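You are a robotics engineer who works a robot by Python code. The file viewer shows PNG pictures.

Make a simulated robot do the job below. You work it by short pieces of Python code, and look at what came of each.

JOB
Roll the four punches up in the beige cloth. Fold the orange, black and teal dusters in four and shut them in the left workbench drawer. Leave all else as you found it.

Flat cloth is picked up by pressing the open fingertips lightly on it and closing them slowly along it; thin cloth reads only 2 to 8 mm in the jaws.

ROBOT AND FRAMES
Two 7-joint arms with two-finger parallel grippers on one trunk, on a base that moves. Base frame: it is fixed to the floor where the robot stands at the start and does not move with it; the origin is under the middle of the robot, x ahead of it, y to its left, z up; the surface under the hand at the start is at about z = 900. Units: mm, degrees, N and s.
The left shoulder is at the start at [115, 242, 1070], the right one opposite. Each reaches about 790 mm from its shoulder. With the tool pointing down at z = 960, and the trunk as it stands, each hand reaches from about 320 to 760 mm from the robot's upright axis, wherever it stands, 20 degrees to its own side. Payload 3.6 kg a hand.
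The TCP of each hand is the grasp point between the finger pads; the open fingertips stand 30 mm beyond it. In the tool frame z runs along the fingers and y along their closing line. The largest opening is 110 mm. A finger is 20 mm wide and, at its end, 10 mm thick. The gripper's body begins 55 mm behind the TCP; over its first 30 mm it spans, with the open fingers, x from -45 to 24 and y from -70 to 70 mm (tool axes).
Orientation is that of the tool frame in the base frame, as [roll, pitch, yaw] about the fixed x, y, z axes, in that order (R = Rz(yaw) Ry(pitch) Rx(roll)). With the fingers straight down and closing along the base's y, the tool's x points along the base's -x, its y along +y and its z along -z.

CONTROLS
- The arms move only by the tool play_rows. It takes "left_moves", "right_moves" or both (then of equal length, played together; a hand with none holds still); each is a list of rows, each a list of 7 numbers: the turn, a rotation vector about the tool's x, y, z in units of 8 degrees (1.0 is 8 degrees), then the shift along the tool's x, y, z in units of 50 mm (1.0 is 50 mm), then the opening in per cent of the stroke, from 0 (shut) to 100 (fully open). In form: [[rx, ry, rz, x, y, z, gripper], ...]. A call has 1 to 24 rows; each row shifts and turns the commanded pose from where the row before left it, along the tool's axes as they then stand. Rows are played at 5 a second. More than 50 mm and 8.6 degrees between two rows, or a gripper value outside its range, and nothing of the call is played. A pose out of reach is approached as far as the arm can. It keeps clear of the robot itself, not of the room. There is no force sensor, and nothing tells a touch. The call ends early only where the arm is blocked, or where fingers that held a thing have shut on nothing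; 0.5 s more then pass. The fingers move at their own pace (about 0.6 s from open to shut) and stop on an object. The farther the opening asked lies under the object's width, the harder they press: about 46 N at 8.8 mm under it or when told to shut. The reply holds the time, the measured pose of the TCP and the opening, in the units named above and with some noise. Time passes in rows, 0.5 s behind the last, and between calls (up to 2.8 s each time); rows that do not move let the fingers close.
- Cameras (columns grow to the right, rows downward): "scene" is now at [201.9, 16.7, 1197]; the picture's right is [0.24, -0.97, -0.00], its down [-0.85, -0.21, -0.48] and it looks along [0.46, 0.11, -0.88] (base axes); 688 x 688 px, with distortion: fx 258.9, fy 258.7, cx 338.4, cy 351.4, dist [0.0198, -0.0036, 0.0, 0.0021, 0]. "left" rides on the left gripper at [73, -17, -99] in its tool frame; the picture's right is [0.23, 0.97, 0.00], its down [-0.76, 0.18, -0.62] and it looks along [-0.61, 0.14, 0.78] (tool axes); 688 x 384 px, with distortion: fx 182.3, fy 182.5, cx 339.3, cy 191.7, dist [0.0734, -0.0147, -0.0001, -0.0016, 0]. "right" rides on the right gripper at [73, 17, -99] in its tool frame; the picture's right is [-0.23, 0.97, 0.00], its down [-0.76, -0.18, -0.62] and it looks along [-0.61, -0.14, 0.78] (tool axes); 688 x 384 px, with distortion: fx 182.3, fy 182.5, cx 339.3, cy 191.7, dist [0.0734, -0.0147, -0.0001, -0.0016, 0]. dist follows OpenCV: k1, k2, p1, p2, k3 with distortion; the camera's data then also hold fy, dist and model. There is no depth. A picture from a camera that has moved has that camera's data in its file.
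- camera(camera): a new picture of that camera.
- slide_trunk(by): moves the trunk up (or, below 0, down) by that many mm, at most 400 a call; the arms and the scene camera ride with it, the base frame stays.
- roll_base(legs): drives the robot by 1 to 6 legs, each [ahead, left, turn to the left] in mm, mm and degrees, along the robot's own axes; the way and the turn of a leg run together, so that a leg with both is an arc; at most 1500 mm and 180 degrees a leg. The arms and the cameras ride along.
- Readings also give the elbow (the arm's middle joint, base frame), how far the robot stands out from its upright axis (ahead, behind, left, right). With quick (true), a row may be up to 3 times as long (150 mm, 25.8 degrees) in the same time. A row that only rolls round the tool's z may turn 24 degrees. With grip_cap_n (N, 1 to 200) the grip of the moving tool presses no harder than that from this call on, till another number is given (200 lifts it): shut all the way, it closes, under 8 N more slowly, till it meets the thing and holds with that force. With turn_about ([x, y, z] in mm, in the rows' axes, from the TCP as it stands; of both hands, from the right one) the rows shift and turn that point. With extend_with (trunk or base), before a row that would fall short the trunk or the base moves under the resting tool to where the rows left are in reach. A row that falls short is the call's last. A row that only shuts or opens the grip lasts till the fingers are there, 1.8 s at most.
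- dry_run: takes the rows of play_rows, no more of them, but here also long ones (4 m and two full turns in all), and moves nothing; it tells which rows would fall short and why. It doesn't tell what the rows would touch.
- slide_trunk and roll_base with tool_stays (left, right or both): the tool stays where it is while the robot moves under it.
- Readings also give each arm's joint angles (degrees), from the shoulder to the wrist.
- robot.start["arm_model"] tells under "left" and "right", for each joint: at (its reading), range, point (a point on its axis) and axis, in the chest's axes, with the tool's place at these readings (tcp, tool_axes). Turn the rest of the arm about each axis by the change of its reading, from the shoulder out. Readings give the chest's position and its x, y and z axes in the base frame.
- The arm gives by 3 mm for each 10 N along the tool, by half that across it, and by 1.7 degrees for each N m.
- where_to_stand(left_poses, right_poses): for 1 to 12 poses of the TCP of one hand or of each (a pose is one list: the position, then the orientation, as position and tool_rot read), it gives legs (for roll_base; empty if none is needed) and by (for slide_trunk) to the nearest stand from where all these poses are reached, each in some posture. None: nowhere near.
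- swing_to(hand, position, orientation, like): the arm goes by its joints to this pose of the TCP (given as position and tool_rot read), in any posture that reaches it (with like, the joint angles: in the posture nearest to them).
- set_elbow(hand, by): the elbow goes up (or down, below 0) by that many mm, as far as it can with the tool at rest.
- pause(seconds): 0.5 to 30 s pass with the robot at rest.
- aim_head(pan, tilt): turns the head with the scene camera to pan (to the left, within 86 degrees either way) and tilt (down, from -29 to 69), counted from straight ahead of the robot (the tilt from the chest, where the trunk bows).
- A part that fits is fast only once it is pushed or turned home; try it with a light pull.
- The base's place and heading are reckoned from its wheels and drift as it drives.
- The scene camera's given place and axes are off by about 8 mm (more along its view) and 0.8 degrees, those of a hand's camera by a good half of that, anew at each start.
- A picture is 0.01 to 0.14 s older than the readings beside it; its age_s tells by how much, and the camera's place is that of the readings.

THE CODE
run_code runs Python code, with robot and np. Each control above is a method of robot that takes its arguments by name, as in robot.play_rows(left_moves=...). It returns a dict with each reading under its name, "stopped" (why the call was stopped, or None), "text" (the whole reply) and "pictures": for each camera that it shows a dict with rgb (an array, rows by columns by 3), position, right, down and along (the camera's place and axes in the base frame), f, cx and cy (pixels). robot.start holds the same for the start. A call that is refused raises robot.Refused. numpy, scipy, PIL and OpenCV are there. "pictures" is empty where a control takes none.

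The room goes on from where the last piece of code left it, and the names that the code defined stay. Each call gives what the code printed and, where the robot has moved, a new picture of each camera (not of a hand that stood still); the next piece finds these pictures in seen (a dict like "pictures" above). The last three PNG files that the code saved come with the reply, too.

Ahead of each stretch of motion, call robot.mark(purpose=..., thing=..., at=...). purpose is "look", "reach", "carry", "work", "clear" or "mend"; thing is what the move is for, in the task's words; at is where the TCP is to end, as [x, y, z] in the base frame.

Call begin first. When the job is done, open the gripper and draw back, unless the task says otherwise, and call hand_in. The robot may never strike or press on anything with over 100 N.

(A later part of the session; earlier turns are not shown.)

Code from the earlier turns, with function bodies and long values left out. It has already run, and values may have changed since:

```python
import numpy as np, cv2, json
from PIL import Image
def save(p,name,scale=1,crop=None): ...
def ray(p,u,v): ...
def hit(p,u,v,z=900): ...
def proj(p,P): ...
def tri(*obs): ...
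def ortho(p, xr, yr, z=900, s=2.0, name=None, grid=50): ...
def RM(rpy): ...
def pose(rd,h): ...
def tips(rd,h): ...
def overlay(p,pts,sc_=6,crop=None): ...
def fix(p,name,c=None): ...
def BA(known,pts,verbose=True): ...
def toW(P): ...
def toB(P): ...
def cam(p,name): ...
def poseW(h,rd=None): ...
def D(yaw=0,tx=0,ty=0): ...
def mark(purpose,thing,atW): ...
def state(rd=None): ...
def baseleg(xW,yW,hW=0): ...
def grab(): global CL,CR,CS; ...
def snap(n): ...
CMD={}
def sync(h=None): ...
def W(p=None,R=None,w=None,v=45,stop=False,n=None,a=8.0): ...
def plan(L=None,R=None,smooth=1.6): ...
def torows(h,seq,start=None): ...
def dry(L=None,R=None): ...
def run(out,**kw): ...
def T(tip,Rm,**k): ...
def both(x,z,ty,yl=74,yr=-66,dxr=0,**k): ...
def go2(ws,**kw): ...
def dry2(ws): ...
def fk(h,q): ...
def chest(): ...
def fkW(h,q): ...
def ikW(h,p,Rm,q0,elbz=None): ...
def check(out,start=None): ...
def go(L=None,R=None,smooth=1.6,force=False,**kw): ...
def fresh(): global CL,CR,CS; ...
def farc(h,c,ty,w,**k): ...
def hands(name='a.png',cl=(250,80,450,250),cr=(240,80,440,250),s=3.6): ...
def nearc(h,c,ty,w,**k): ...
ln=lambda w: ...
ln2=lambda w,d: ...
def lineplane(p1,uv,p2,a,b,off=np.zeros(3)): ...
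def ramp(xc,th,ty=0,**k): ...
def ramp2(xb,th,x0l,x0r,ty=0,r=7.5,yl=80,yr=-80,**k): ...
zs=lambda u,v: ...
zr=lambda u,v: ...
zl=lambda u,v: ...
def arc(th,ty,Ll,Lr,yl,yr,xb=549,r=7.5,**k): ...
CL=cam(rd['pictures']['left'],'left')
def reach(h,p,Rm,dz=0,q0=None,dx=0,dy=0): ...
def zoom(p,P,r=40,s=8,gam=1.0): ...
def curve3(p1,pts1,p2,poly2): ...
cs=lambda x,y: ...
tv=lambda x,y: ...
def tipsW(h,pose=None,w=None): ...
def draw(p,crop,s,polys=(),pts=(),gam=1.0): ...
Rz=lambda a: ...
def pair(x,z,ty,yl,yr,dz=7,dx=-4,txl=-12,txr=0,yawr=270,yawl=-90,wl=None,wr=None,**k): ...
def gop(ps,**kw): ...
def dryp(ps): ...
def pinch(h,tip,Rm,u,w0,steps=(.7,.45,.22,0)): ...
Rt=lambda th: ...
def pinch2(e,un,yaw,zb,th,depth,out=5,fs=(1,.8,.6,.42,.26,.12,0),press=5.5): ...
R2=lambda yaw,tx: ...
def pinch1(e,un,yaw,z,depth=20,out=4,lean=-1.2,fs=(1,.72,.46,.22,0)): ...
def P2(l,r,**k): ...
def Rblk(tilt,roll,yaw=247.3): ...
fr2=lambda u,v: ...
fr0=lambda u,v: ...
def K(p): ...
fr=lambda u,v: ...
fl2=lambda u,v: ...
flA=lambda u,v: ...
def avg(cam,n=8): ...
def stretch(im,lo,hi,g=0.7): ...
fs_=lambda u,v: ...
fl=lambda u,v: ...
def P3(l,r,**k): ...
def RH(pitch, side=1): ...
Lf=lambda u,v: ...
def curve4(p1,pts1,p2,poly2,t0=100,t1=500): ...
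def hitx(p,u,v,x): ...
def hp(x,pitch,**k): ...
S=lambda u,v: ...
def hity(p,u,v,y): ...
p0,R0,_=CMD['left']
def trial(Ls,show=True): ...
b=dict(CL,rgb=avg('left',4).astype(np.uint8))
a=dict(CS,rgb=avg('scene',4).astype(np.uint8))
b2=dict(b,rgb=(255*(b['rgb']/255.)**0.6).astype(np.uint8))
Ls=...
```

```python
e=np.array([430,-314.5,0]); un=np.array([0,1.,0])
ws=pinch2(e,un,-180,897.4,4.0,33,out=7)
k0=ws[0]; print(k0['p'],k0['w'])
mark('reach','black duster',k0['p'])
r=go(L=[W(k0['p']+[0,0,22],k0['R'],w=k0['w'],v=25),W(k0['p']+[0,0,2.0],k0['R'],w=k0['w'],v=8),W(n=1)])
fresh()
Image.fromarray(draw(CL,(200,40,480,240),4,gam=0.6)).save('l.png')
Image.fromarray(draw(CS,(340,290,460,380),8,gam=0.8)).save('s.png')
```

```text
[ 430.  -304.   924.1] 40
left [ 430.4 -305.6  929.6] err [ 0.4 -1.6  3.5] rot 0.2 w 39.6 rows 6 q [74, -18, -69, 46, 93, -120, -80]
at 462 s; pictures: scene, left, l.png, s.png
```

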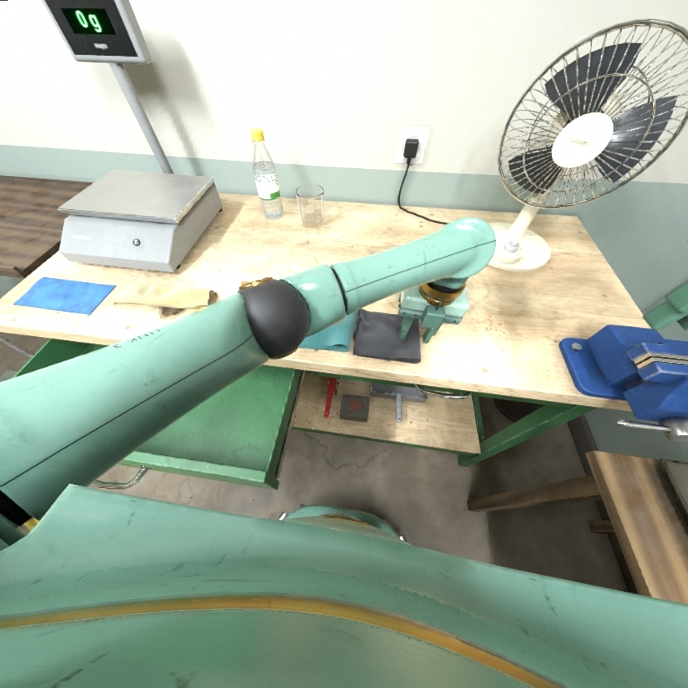

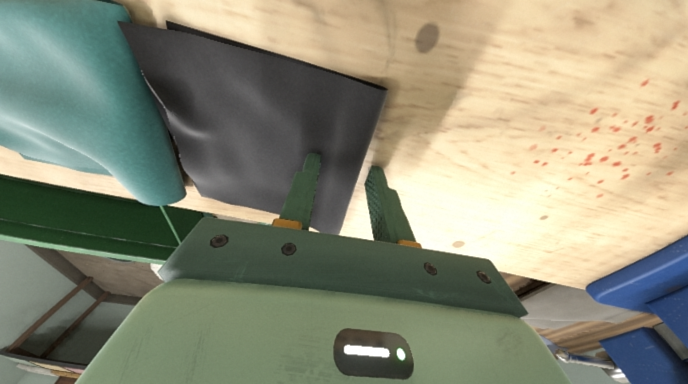

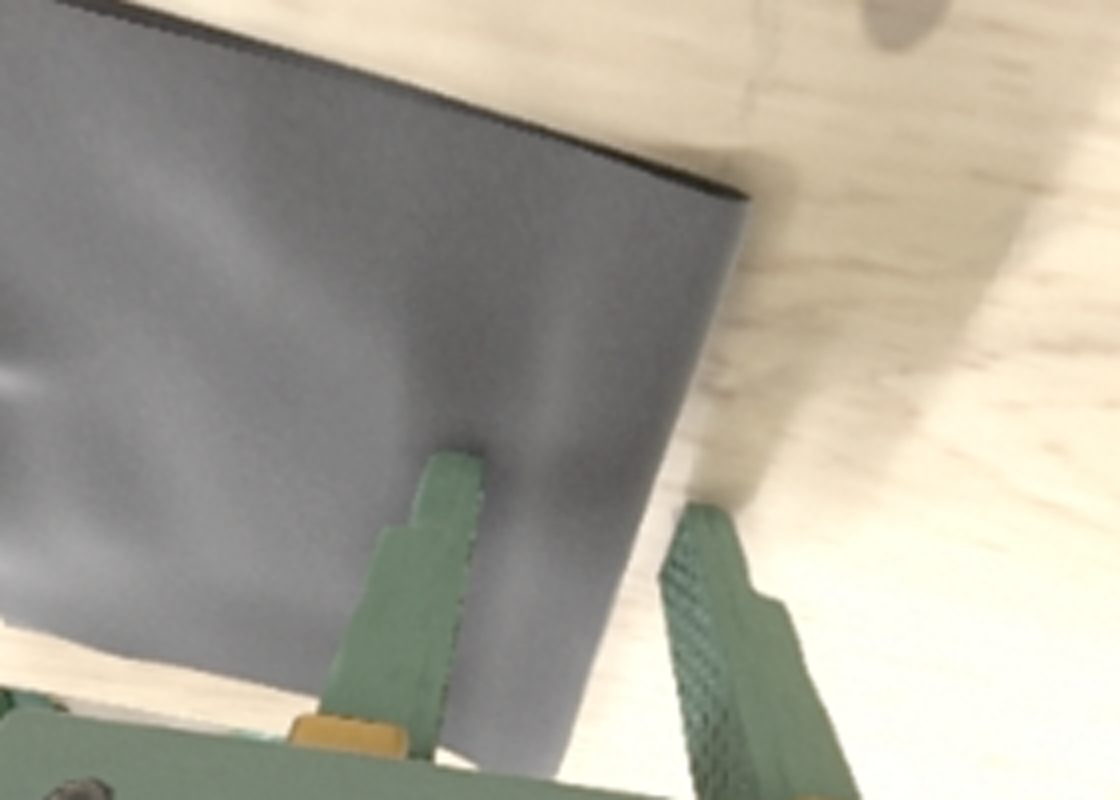

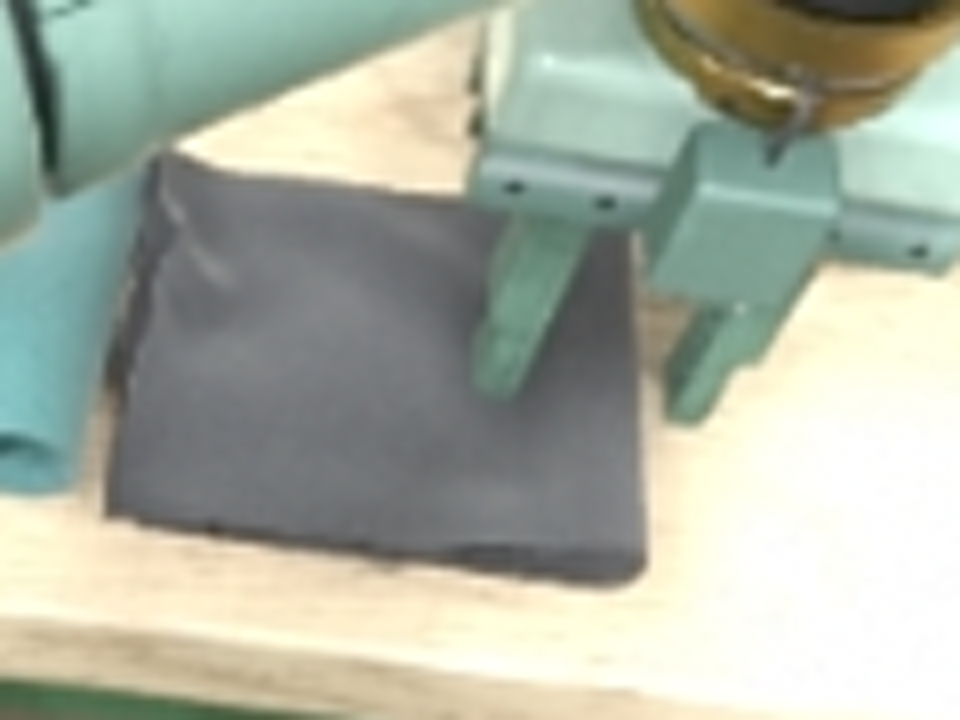

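```python
ws=pinch2(e,un,-180,897.4,4.0,33,out=7,fs=(1,.85,.7,.55,.42,.3,.18),press=4.5)
ws=ws[:-1]+[W(w=0,n=1),W(n=2)]
mark('work','black duster',ws[-3]['p'])
r=go(L=ws,grip_cap_n=30)
fresh()
Image.fromarray(draw(CL,(200,40,480,240),4,gam=0.6)).save('l.png')
Image.fromarray(draw(CS,(340,290,460,380),8,gam=0.8)).save('s.png')
```

```text
left [ 430.  -293.2  929.9] err [ 0.  -4.   5.7] rot 0.5 w 10.9 rows 10 q [74, -17, -70, 47, 95, -124, -78]
at 464 s; pictures: scene, left, l.png, s.png
```

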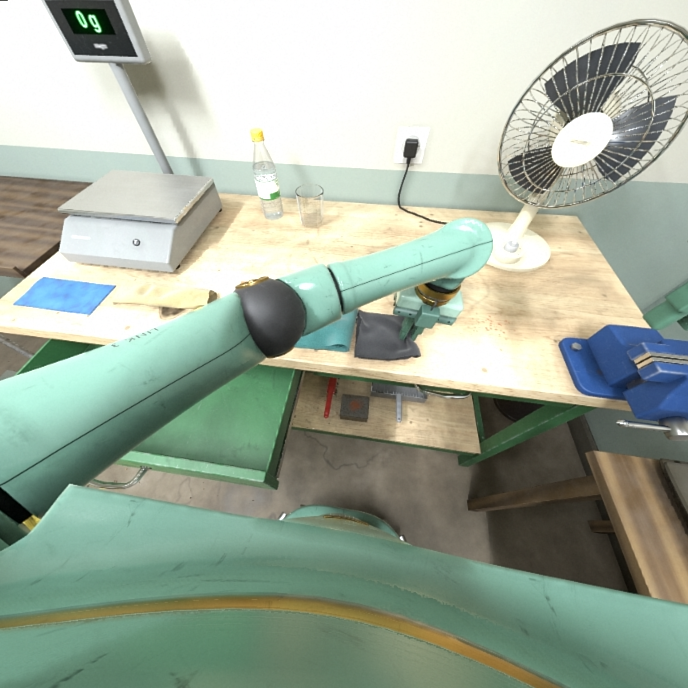

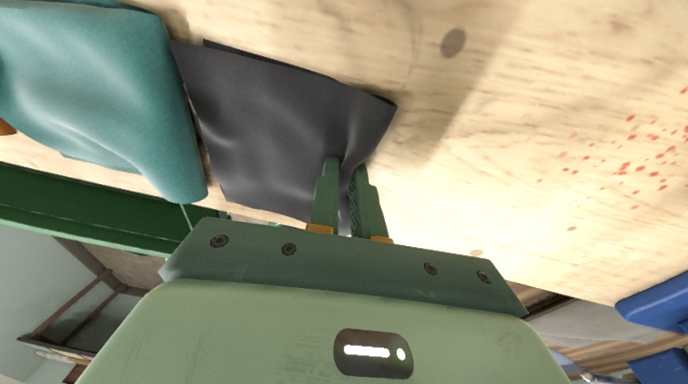

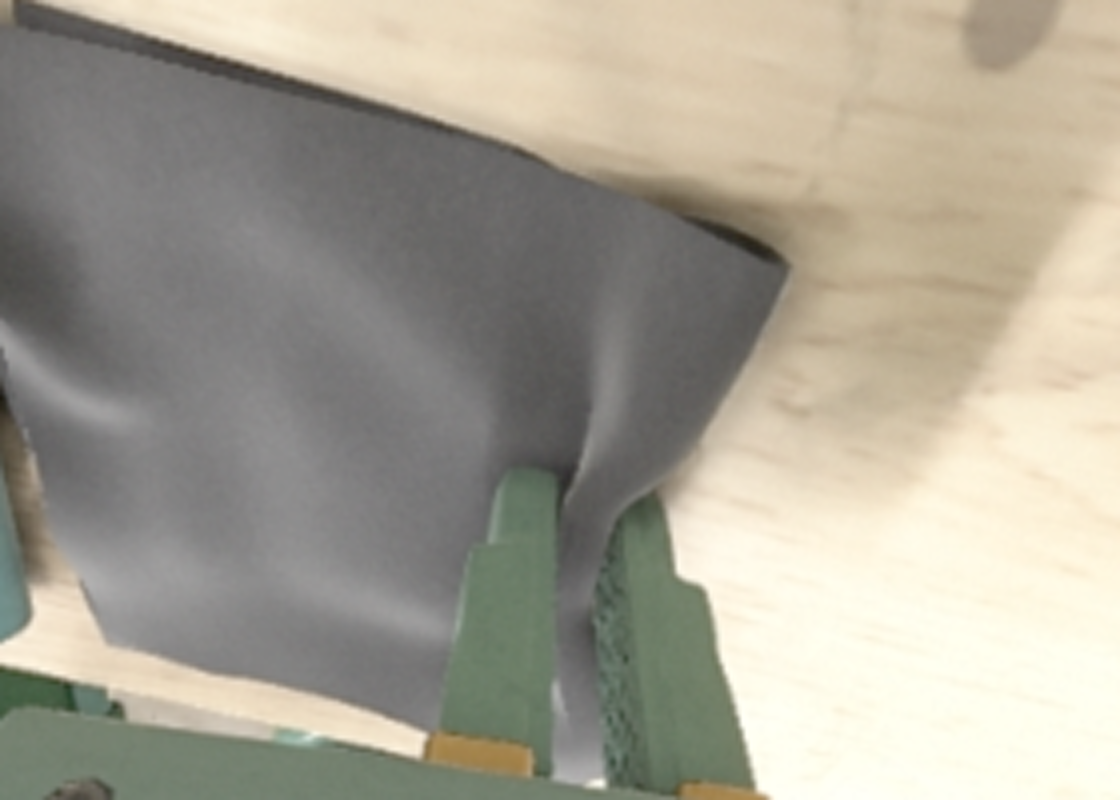

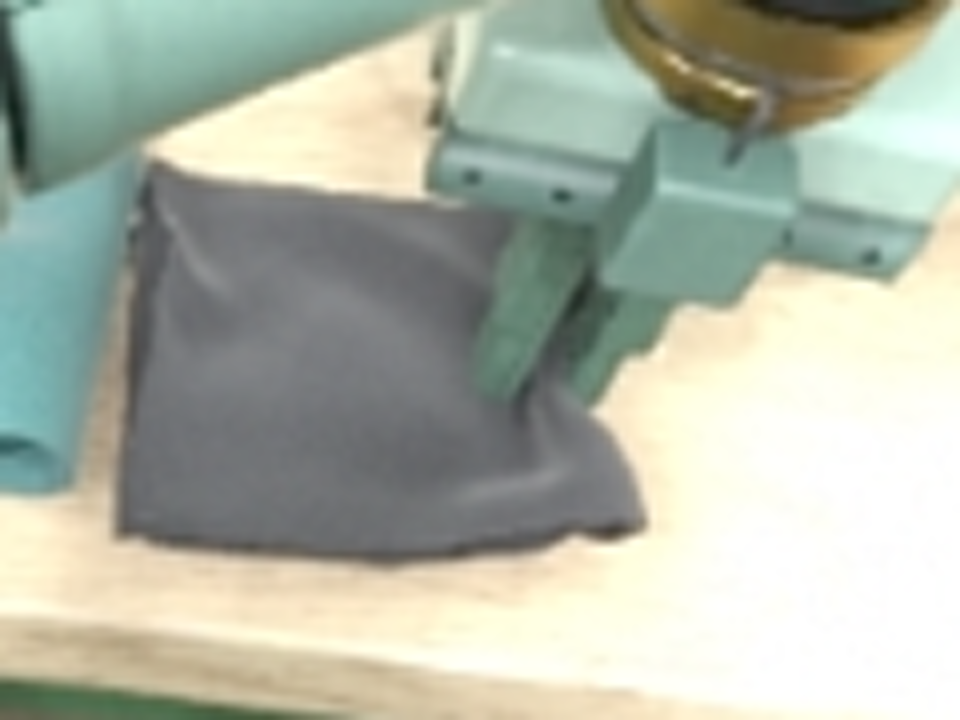

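```python
mark('carry','black duster',np.array([220,45,785]))
r=go(L=[W((430,-290,945),v=10),W((430,-282,1000),D(-180,3),v=18)])
fresh()
Image.fromarray(draw(CL,(180,40,500,270),3.5,gam=0.6)).save('l.png')
Image.fromarray(draw(CS,(340,280,460,380),8,gam=0.8)).save('s.png')
save(CR,'r.png',2)
```

```text
left [ 430.8 -282.2  999.6] err [ 0.8 -0.2 -0.4] rot 0.2 w 10.0 rows 6 q [79, -11, -66, 60, 109, -134, -67]
at 466 s; pictures: scene, left, l.png, s.png, r.png
```

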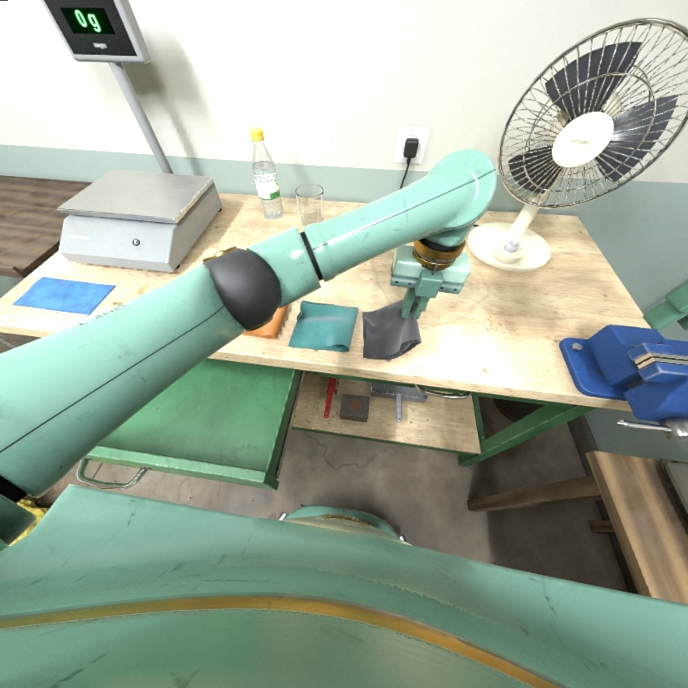

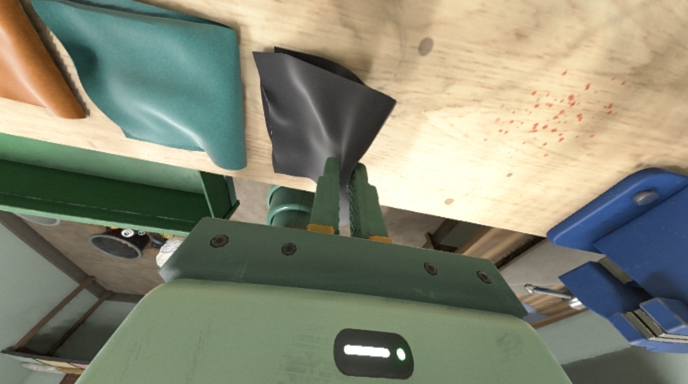

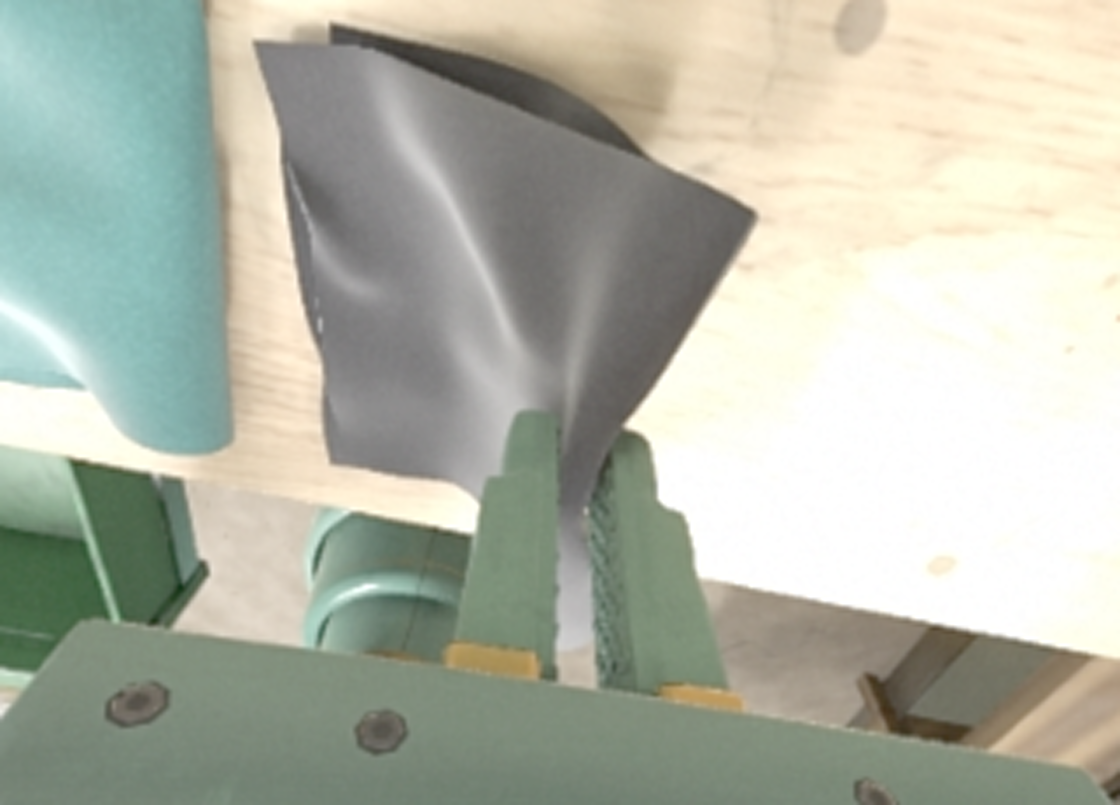

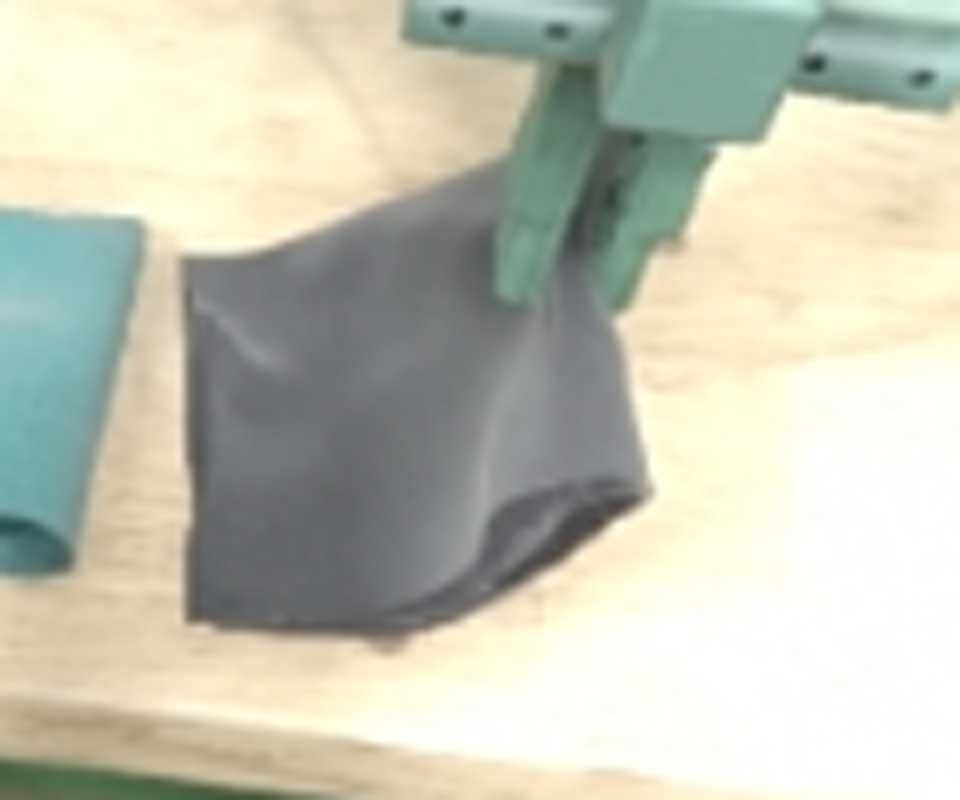

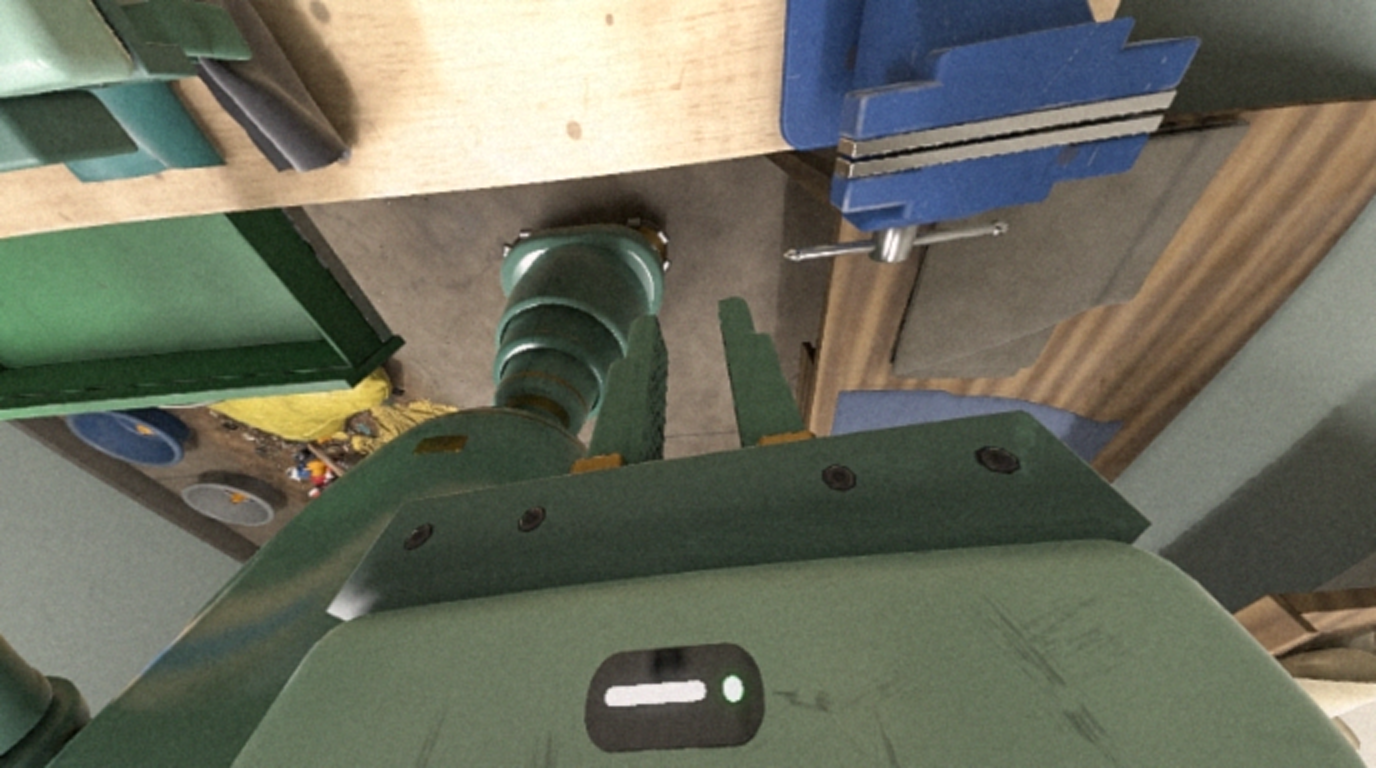

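```python
Ls=[W((428,-272,1085),D(-180,0),v=22),W((385,-130,1105),D(-180),v=36),W((320,100,1095),D(-180,0,-3),v=40),W((245,205,1060),D(-180,0,-6),v=36),W((222,215,1000),D(-180,0,-7),v=28),W((221,215,935),D(-180,0,-7),v=24)]
r=go(L=Ls)
fresh()
Image.fromarray(draw(CL,(120,0,560,300),2.5,gam=0.6)).save('l.png')
Image.fromarray(draw(CS,(40,260,320,500),4,gam=0.8)).save('s.png')
```

```text
left [220.6 214.5 934.9] err [-0.4 -0.5 -0.1] rot 0.1 w 10.0 rows 23 q [52, 101, -73, 134, 91, -70, -122]
at 472 s; pictures: scene, left, l.png, s.png
```

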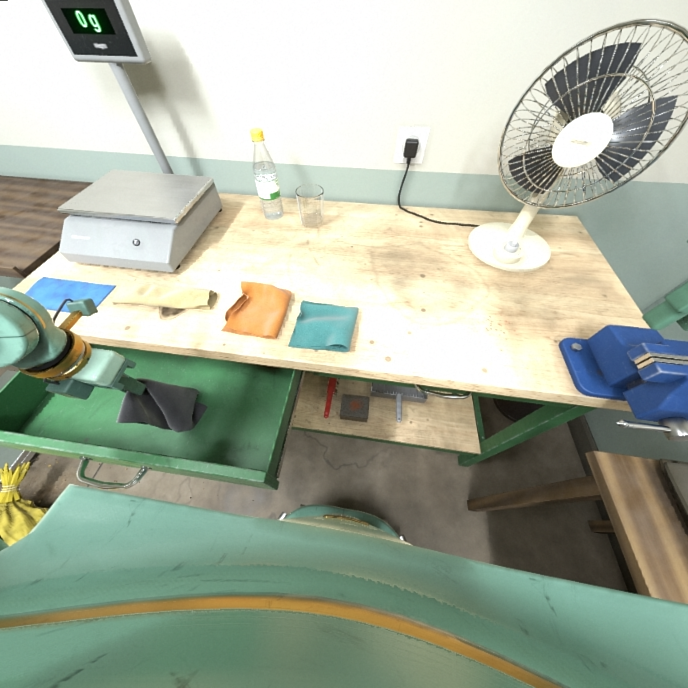

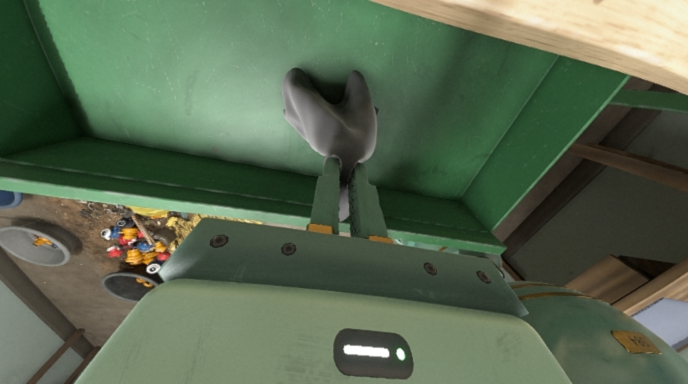

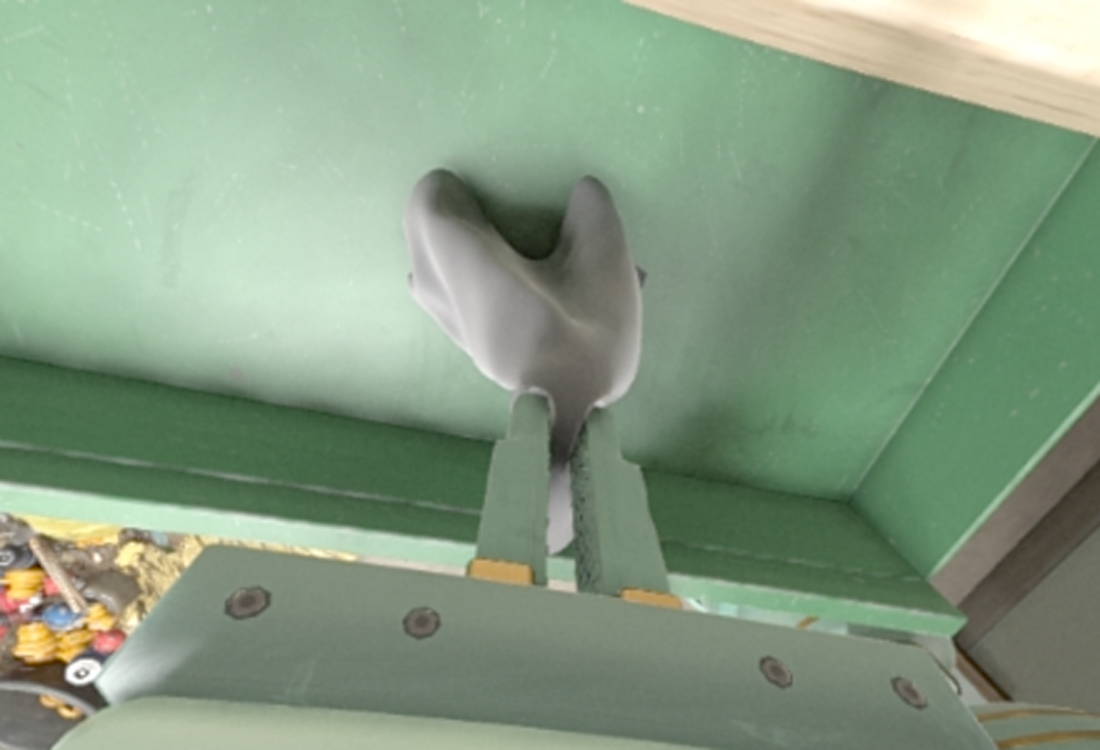

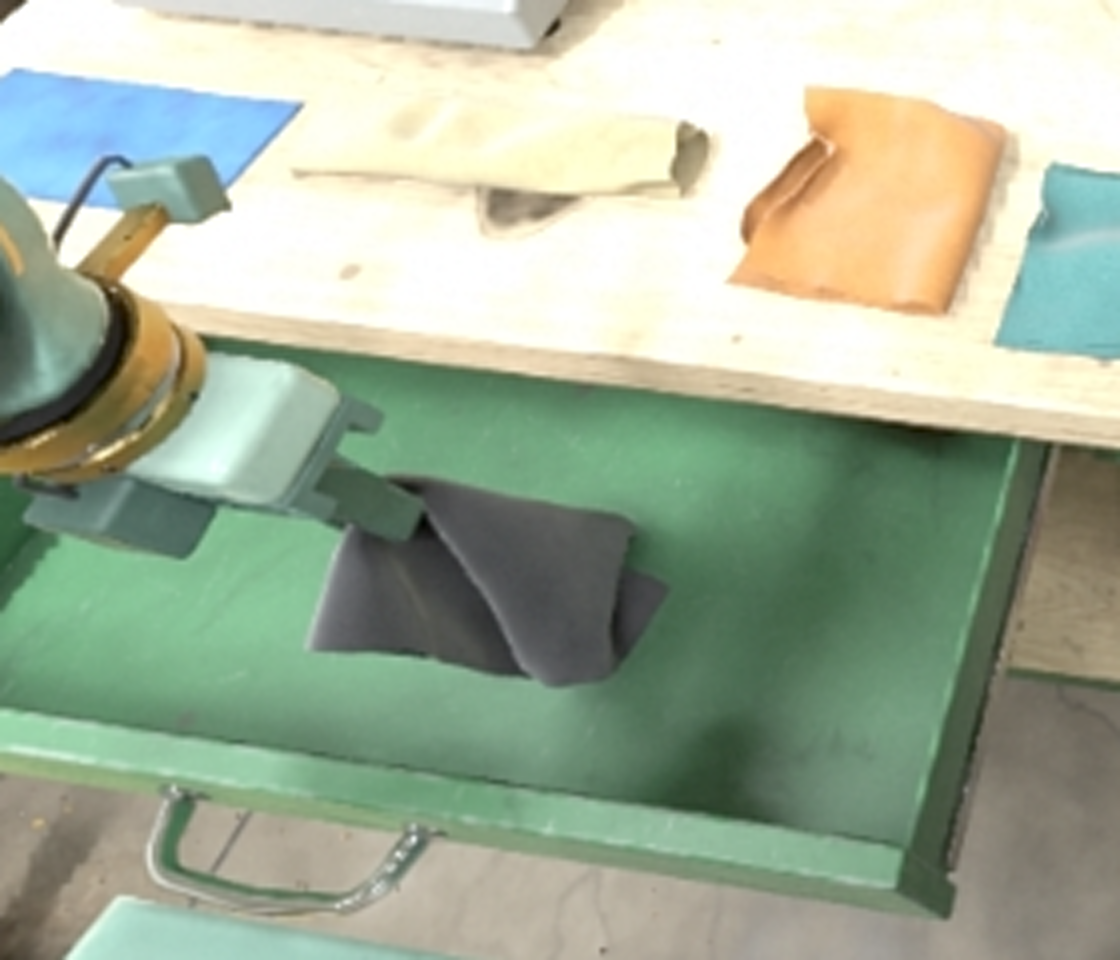

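```python
b=dict(CL,rgb=avg('left',4).astype(np.uint8)); a=dict(CS,rgb=avg('scene',4).astype(np.uint8))
for z in (740,745,750,755,760): print(z,hit(b,459.5,200,z).round(1),hit(b,556,56,z).round(1),hit(b,88,137,z).round(1),hit(b,30,0,z).round(1))
print('spot',tri((b,214,151),(a,86,439.5)))
for z in (825,835,845): print(z,hit(b,493,231,z).round(1),hit(b,630,76,z).round(1),'scene',hit(a,293.3,369.5,z).round(1),hit(a,266,470,z).round(1))
Image.fromarray(draw(b,(0,0,688,300),2,gam=0.6)).save('l.png')
Image.fromarray(draw(a,(100,360,230,450),9,gam=0.5)).save('s.png')
Image.fromarray(draw(b,(260,50,410,230),6,gam=0.6)).save('l2.png')
```

```text
740 [134. -45. 740.] [359.8 -38.1 740. ] [121.5 580.7 740. ] [277.7 576.8 740. ]
745 [136.6 -40.4 745. ] [358.6 -33.6 745. ] [124.2 575.  745. ] [277.8 571.1 745. ]
750 [139.1 -35.7 750. ] [357.3 -29.1 750. ] [126.9 569.2 750. ] [277.9 565.4 750. ]
755 [141.6 -31.1 755. ] [356.1 -24.6 755. ] [129.6 563.4 755. ] [278.1 559.7 755. ]
760 [144.1 -26.5 760. ] [354.9 -20.1 760. ] [132.4 557.6 760. ] [278.2 554.  760. ]
spot (array([148.1, 396.7, 750.5]), [5.5, 5.5])
825 [134.3 -46.8 825. ] [339.5 -43.3 825. ] scene [354.7 -50.  825. ] [136.9 -52.1 825. ]
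835 [141.3 -33.9 835. ] [337.  -30.5 835. ] scene [349.3 -52.8 835. ] [135.6 -54.9 835. ]
845 [148.2 -21.  845. ] [334.5 -17.7 845. ] scene [343.9 -55.7 845. ] [134.4 -57.7 845. ]
at 472 s; pictures: l.png, s.png, l2.png
```

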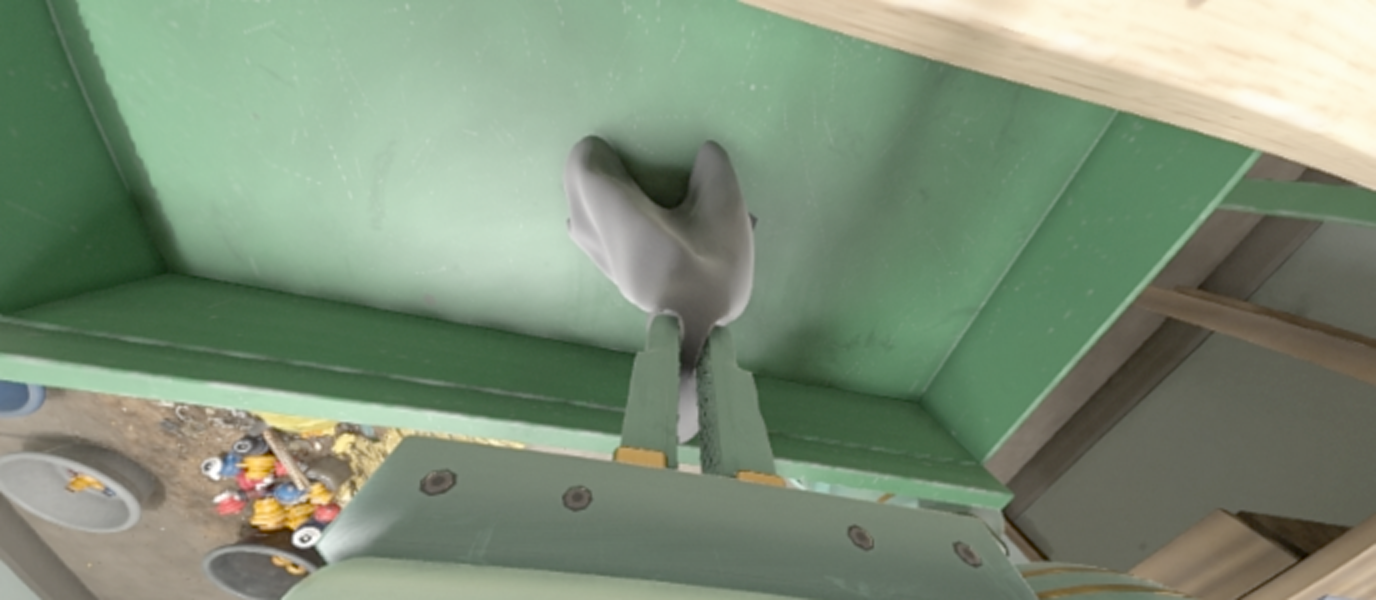

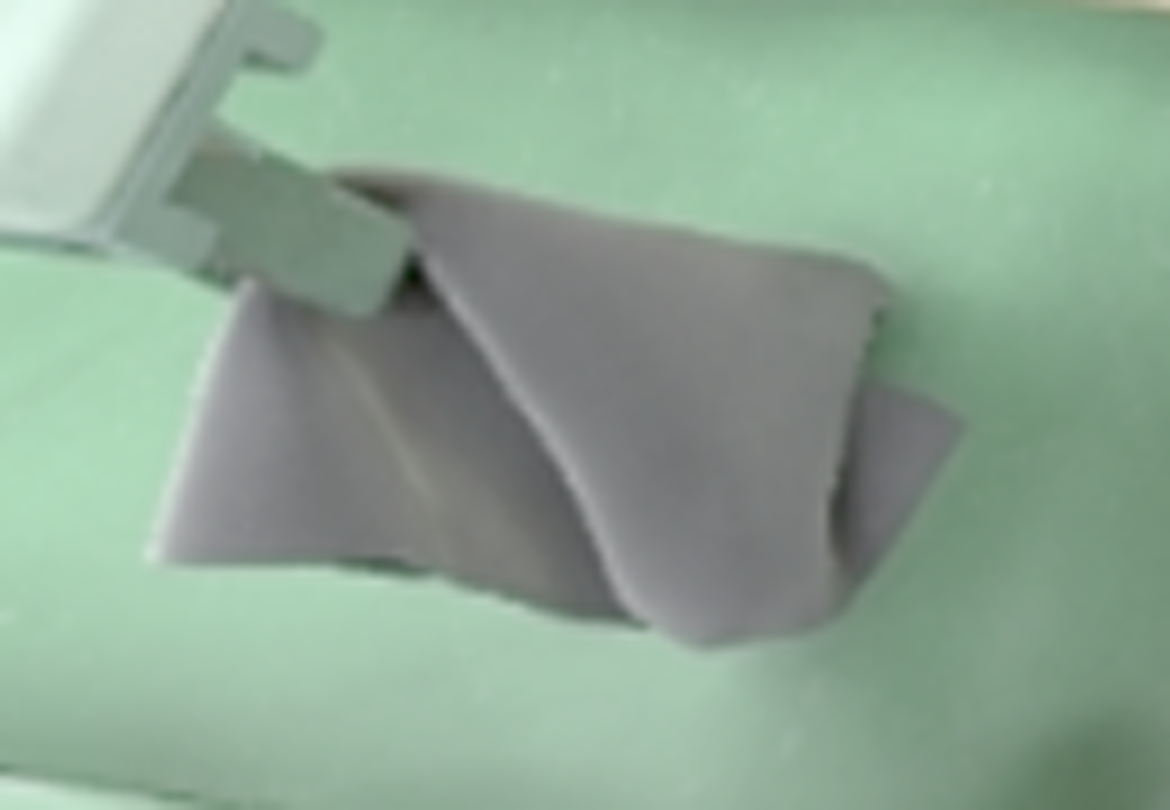

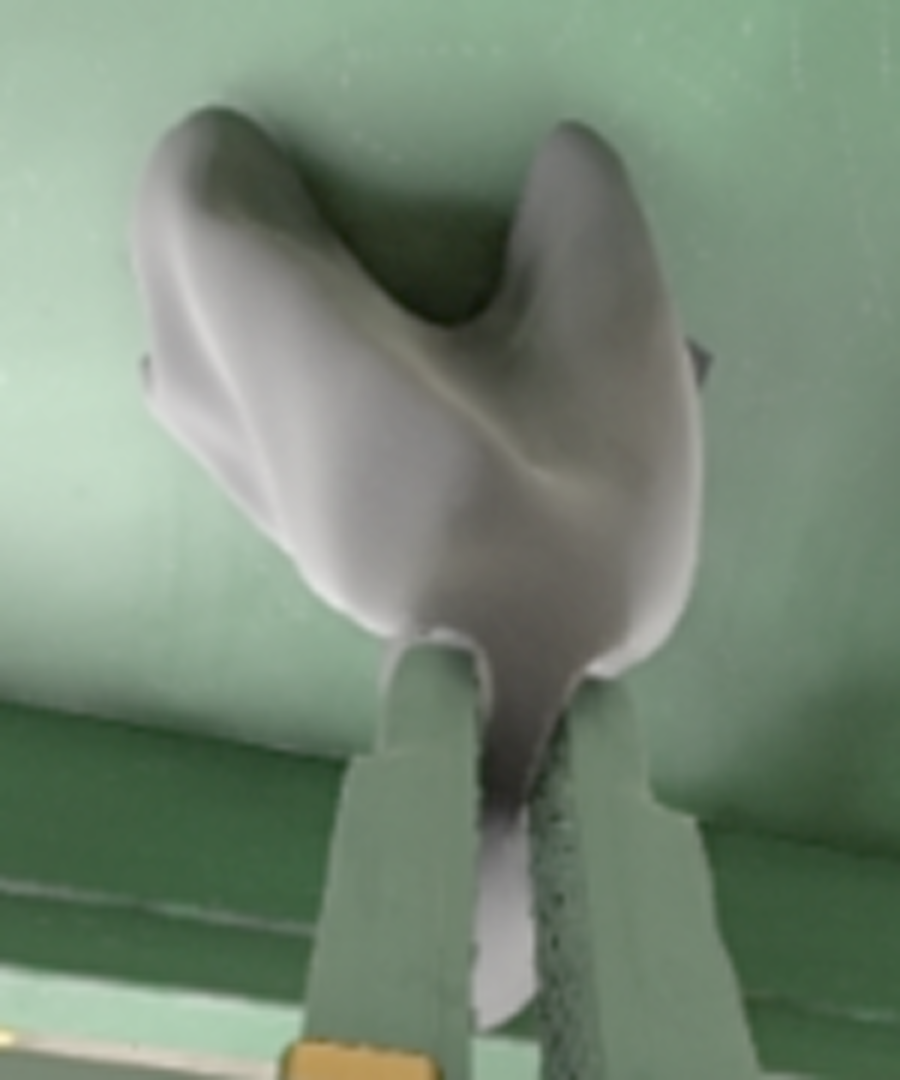

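```python
c=dict(CR,rgb=avg('right',6).astype(np.uint8))
print(proj(c,[(221,215,905),(221,215,780)]))
S=lambda u,v:(100+u/9-0.5,360+v/9-0.5); Lf=lambda u,v:(260+u/6-0.5,50+v/6-0.5)
hs={'rlobe':Lf(570,122),'llobe':Lf(215,107),'rcorner':Lf(712,356),'lcorner':Lf(143,365),'nearspine':Lf(485,1030),'valley':Lf(450,325)}
ss={'lobe':S(885,285),'corner':S(963,425),'low':S(700,645),'low2':S(835,615),'nearspine':S(155,560)}
for k,u in hs.items():
    for k2,u2 in ss.items():
        X,res=tri((b,*u),(a,*u2))
        if res[0]<12: print(k,k2,X,res[0])
Image.fromarray(draw(c,(-20,80,140,230),6,gam=0.6)).save('r.png')
print(b['position'],tipsW('left'))
```

```text
[[  0.2 178.6]
 [ 64.9 151.5]]
rlobe lobe [301.4 208.5 731.8] 4.3
rlobe corner [295.8 207.1 659.9] 5.0
llobe low2 [277.8 342.3 457.6] 2.7
rcorner lobe [272.9 171.3 793.2] 10.4
rcorner corner [262.2 162.6 740.6] 3.5
nearspine nearspine [166.6 206.3 902.8] 2.2
valley low2 [237.5 230.4 640.3] 4.3
[ 285.2  233.  1041.4] [array([[234.2, 209.5, 906.4],
       [214.3, 209.5, 903.9],
       [214.3, 199.5, 903.9],
       [234.2, 199.5, 906.4]]), array([[234.2, 219.5, 906.4],
       [214.3, 219.5, 903.9],
       [214.3, 229.5, 903.9],
       [234.2, 229.5, 906.4]])]
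at 472 s; pictures: r.png
```

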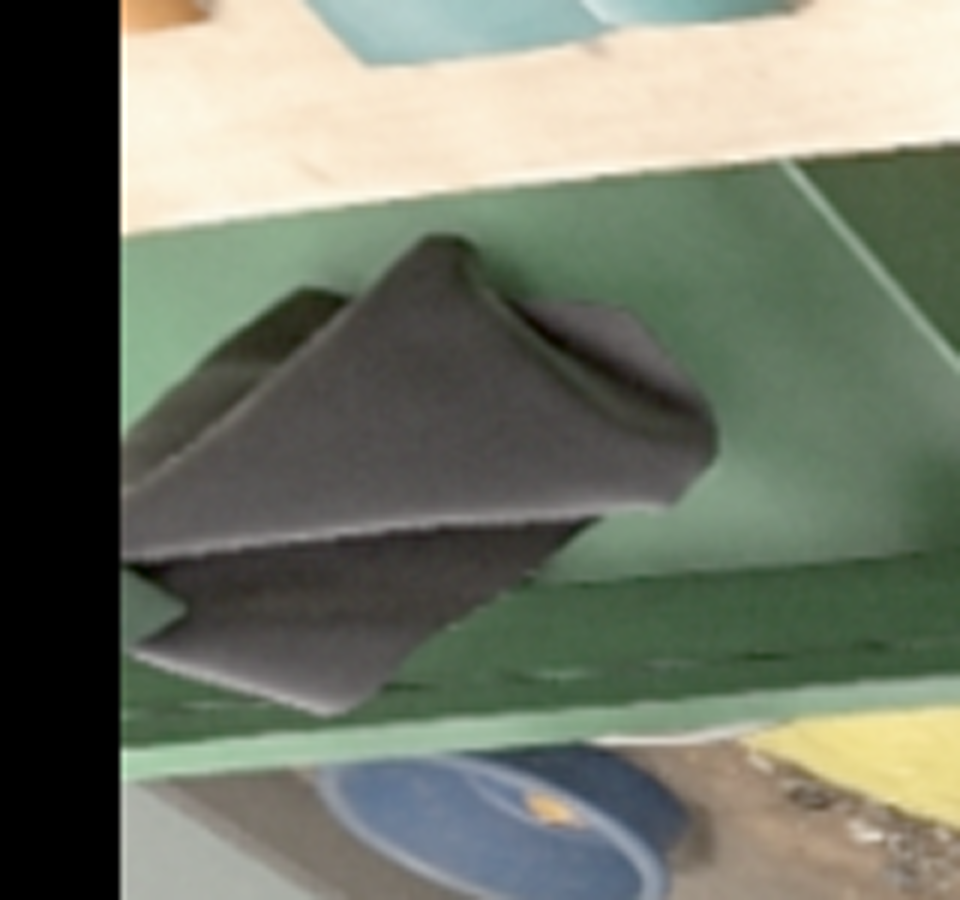

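```python
import linecache,re
names=sorted([k for k in linecache.cache if re.fullmatch(r'code\d+',k)],key=lambda s:int(s[4:]))
print(len(names),names[-1])
for k in names:
    src=''.join(linecache.getlines(k))
    ms=re.findall(r"mark\('(\w+)','([^']+)'",src)
    extra=' BASE' if 'roll_base' in src else ''
    extra+=' TRUNK' if 'slide_trunk' in src else ''
    if (ms or extra) and int(k[4:])>100: print(k,ms,extra)
```

```text
273 code272
code103 [('reach', 'second corner of the orange duster')] 
code106 [('reach', 'second corner of the orange duster')] 
code107 [('work', 'orange duster: spread it')] 
code112 [('work', 'orange duster: lay it out')] 
code113 [('work', 'orange duster: lay it out')] 
code116 [('mend', 'orange duster: draw it flat over the bench edge')] 
code117 [('work', 'orange duster: draw it flat over the bench edge')] 
code119 [('work', 'orange duster: first fold')] 
code121 [('clear', 'orange duster')] 
code122 [('mend', 'top corner of the orange duster')] 
code124 [('mend', 'top corner of the orange duster')] 
code126 [('mend', 'top left corner of the orange duster')] 
code128 [('mend', 'orange duster: hang it and take the second corner')] 
code130 [('mend', 'orange duster: turn its corners to the left hand')] 
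code133 [('reach', 'second corner of the orange duster')] 
code134 [('work', 'orange duster: spread it')] 
code136 [('work', 'orange duster: draw it flat over the bench edge')] 
code138 [('mend', 'right corner of the orange duster')] 
code139 [('reach', 'right corner of the orange duster')] 
code141 [('work', 'orange duster: first fold')] 
code142 [('clear', 'orange duster')] 
code143 [('reach', 'right end of the orange duster')] 
code146 [('work', 'orange duster: second fold')] 
code147 [('mend', 'right end of the orange duster')] 
code149 [('reach', 'right end of the orange duster'), ('work', 'orange duster: second fold')] 
code150 [('mend', 'right end of the orange duster')] 
code151 [('reach', 'right end of the orange duster')] 
code152 [('work', 'orange duster: second fold')] 
code154 [('clear', 'orange duster')] 
code157 [('reach', 'corner of the teal duster')]  BASE
code159 [('reach', 'corner of the teal duster')] 
code161 [('mend', 'corner of the teal duster')] 
code162 [('reach', 'corner of the teal duster')] 
code163 [('mend', 'corner of the teal duster')] 
code164 [('work', 'teal duster: hang it from its corner')] 
code168 [('reach', 'teal duster corner')] 
code171 [('work', 'teal duster')] 
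code176 [('reach', 'teal duster second corner')] 
code185 [('reach', 'teal duster second corner')] 
code188 [('work', 'teal duster')] 
code190 [('work', 'teal duster')] 
code191 [('work', 'teal duster')] 
code192 [('work', 'teal duster')] 
code194 [('work', 'teal duster')] 
code196 [('clear', 'teal duster')] 
code198 [('reach', 'teal duster right end')] 
code202 [('work', 'teal duster')] 
code204 [('clear', 'teal duster')] 
code208 [('reach', 'black duster corner')] 
code213 [('work', 'black duster')]  BASE
code215 [('work', 'black duster')] 
code218 [('reach', 'black duster second corner')] 
code227 [('mend', 'black duster second corner')] 
code228 [('reach', 'black duster second corner')] 
code231 [('reach', 'black duster second corner')] 
code238 [('work', 'black duster')] 
code240 [('work', 'black duster')] 
code241 [('work', 'black duster')] 
code242 [('clear', 'black duster')] 
code244 [('reach', 'black duster right end')] 
code246 [('work', 'black duster')] 
code248 [('clear', 'black duster')] 
code250 [('reach', 'left workbench drawer handle')]  BASE
code256 [('reach', 'left workbench drawer handle')] 
code257 [('work', 'left workbench drawer')] 
code261 [('work', 'left workbench drawer')] 
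code264 [('clear', 'left workbench drawer handle'), ('reach', 'black duster')] 
code266 [('reach', 'black duster')] 
code267 [('work', 'black duster')] 
code268 [('carry', 'black duster')] 
code272 []  BASE TRUNK
at 472 s; pictures: none, as the robot has not moved
```

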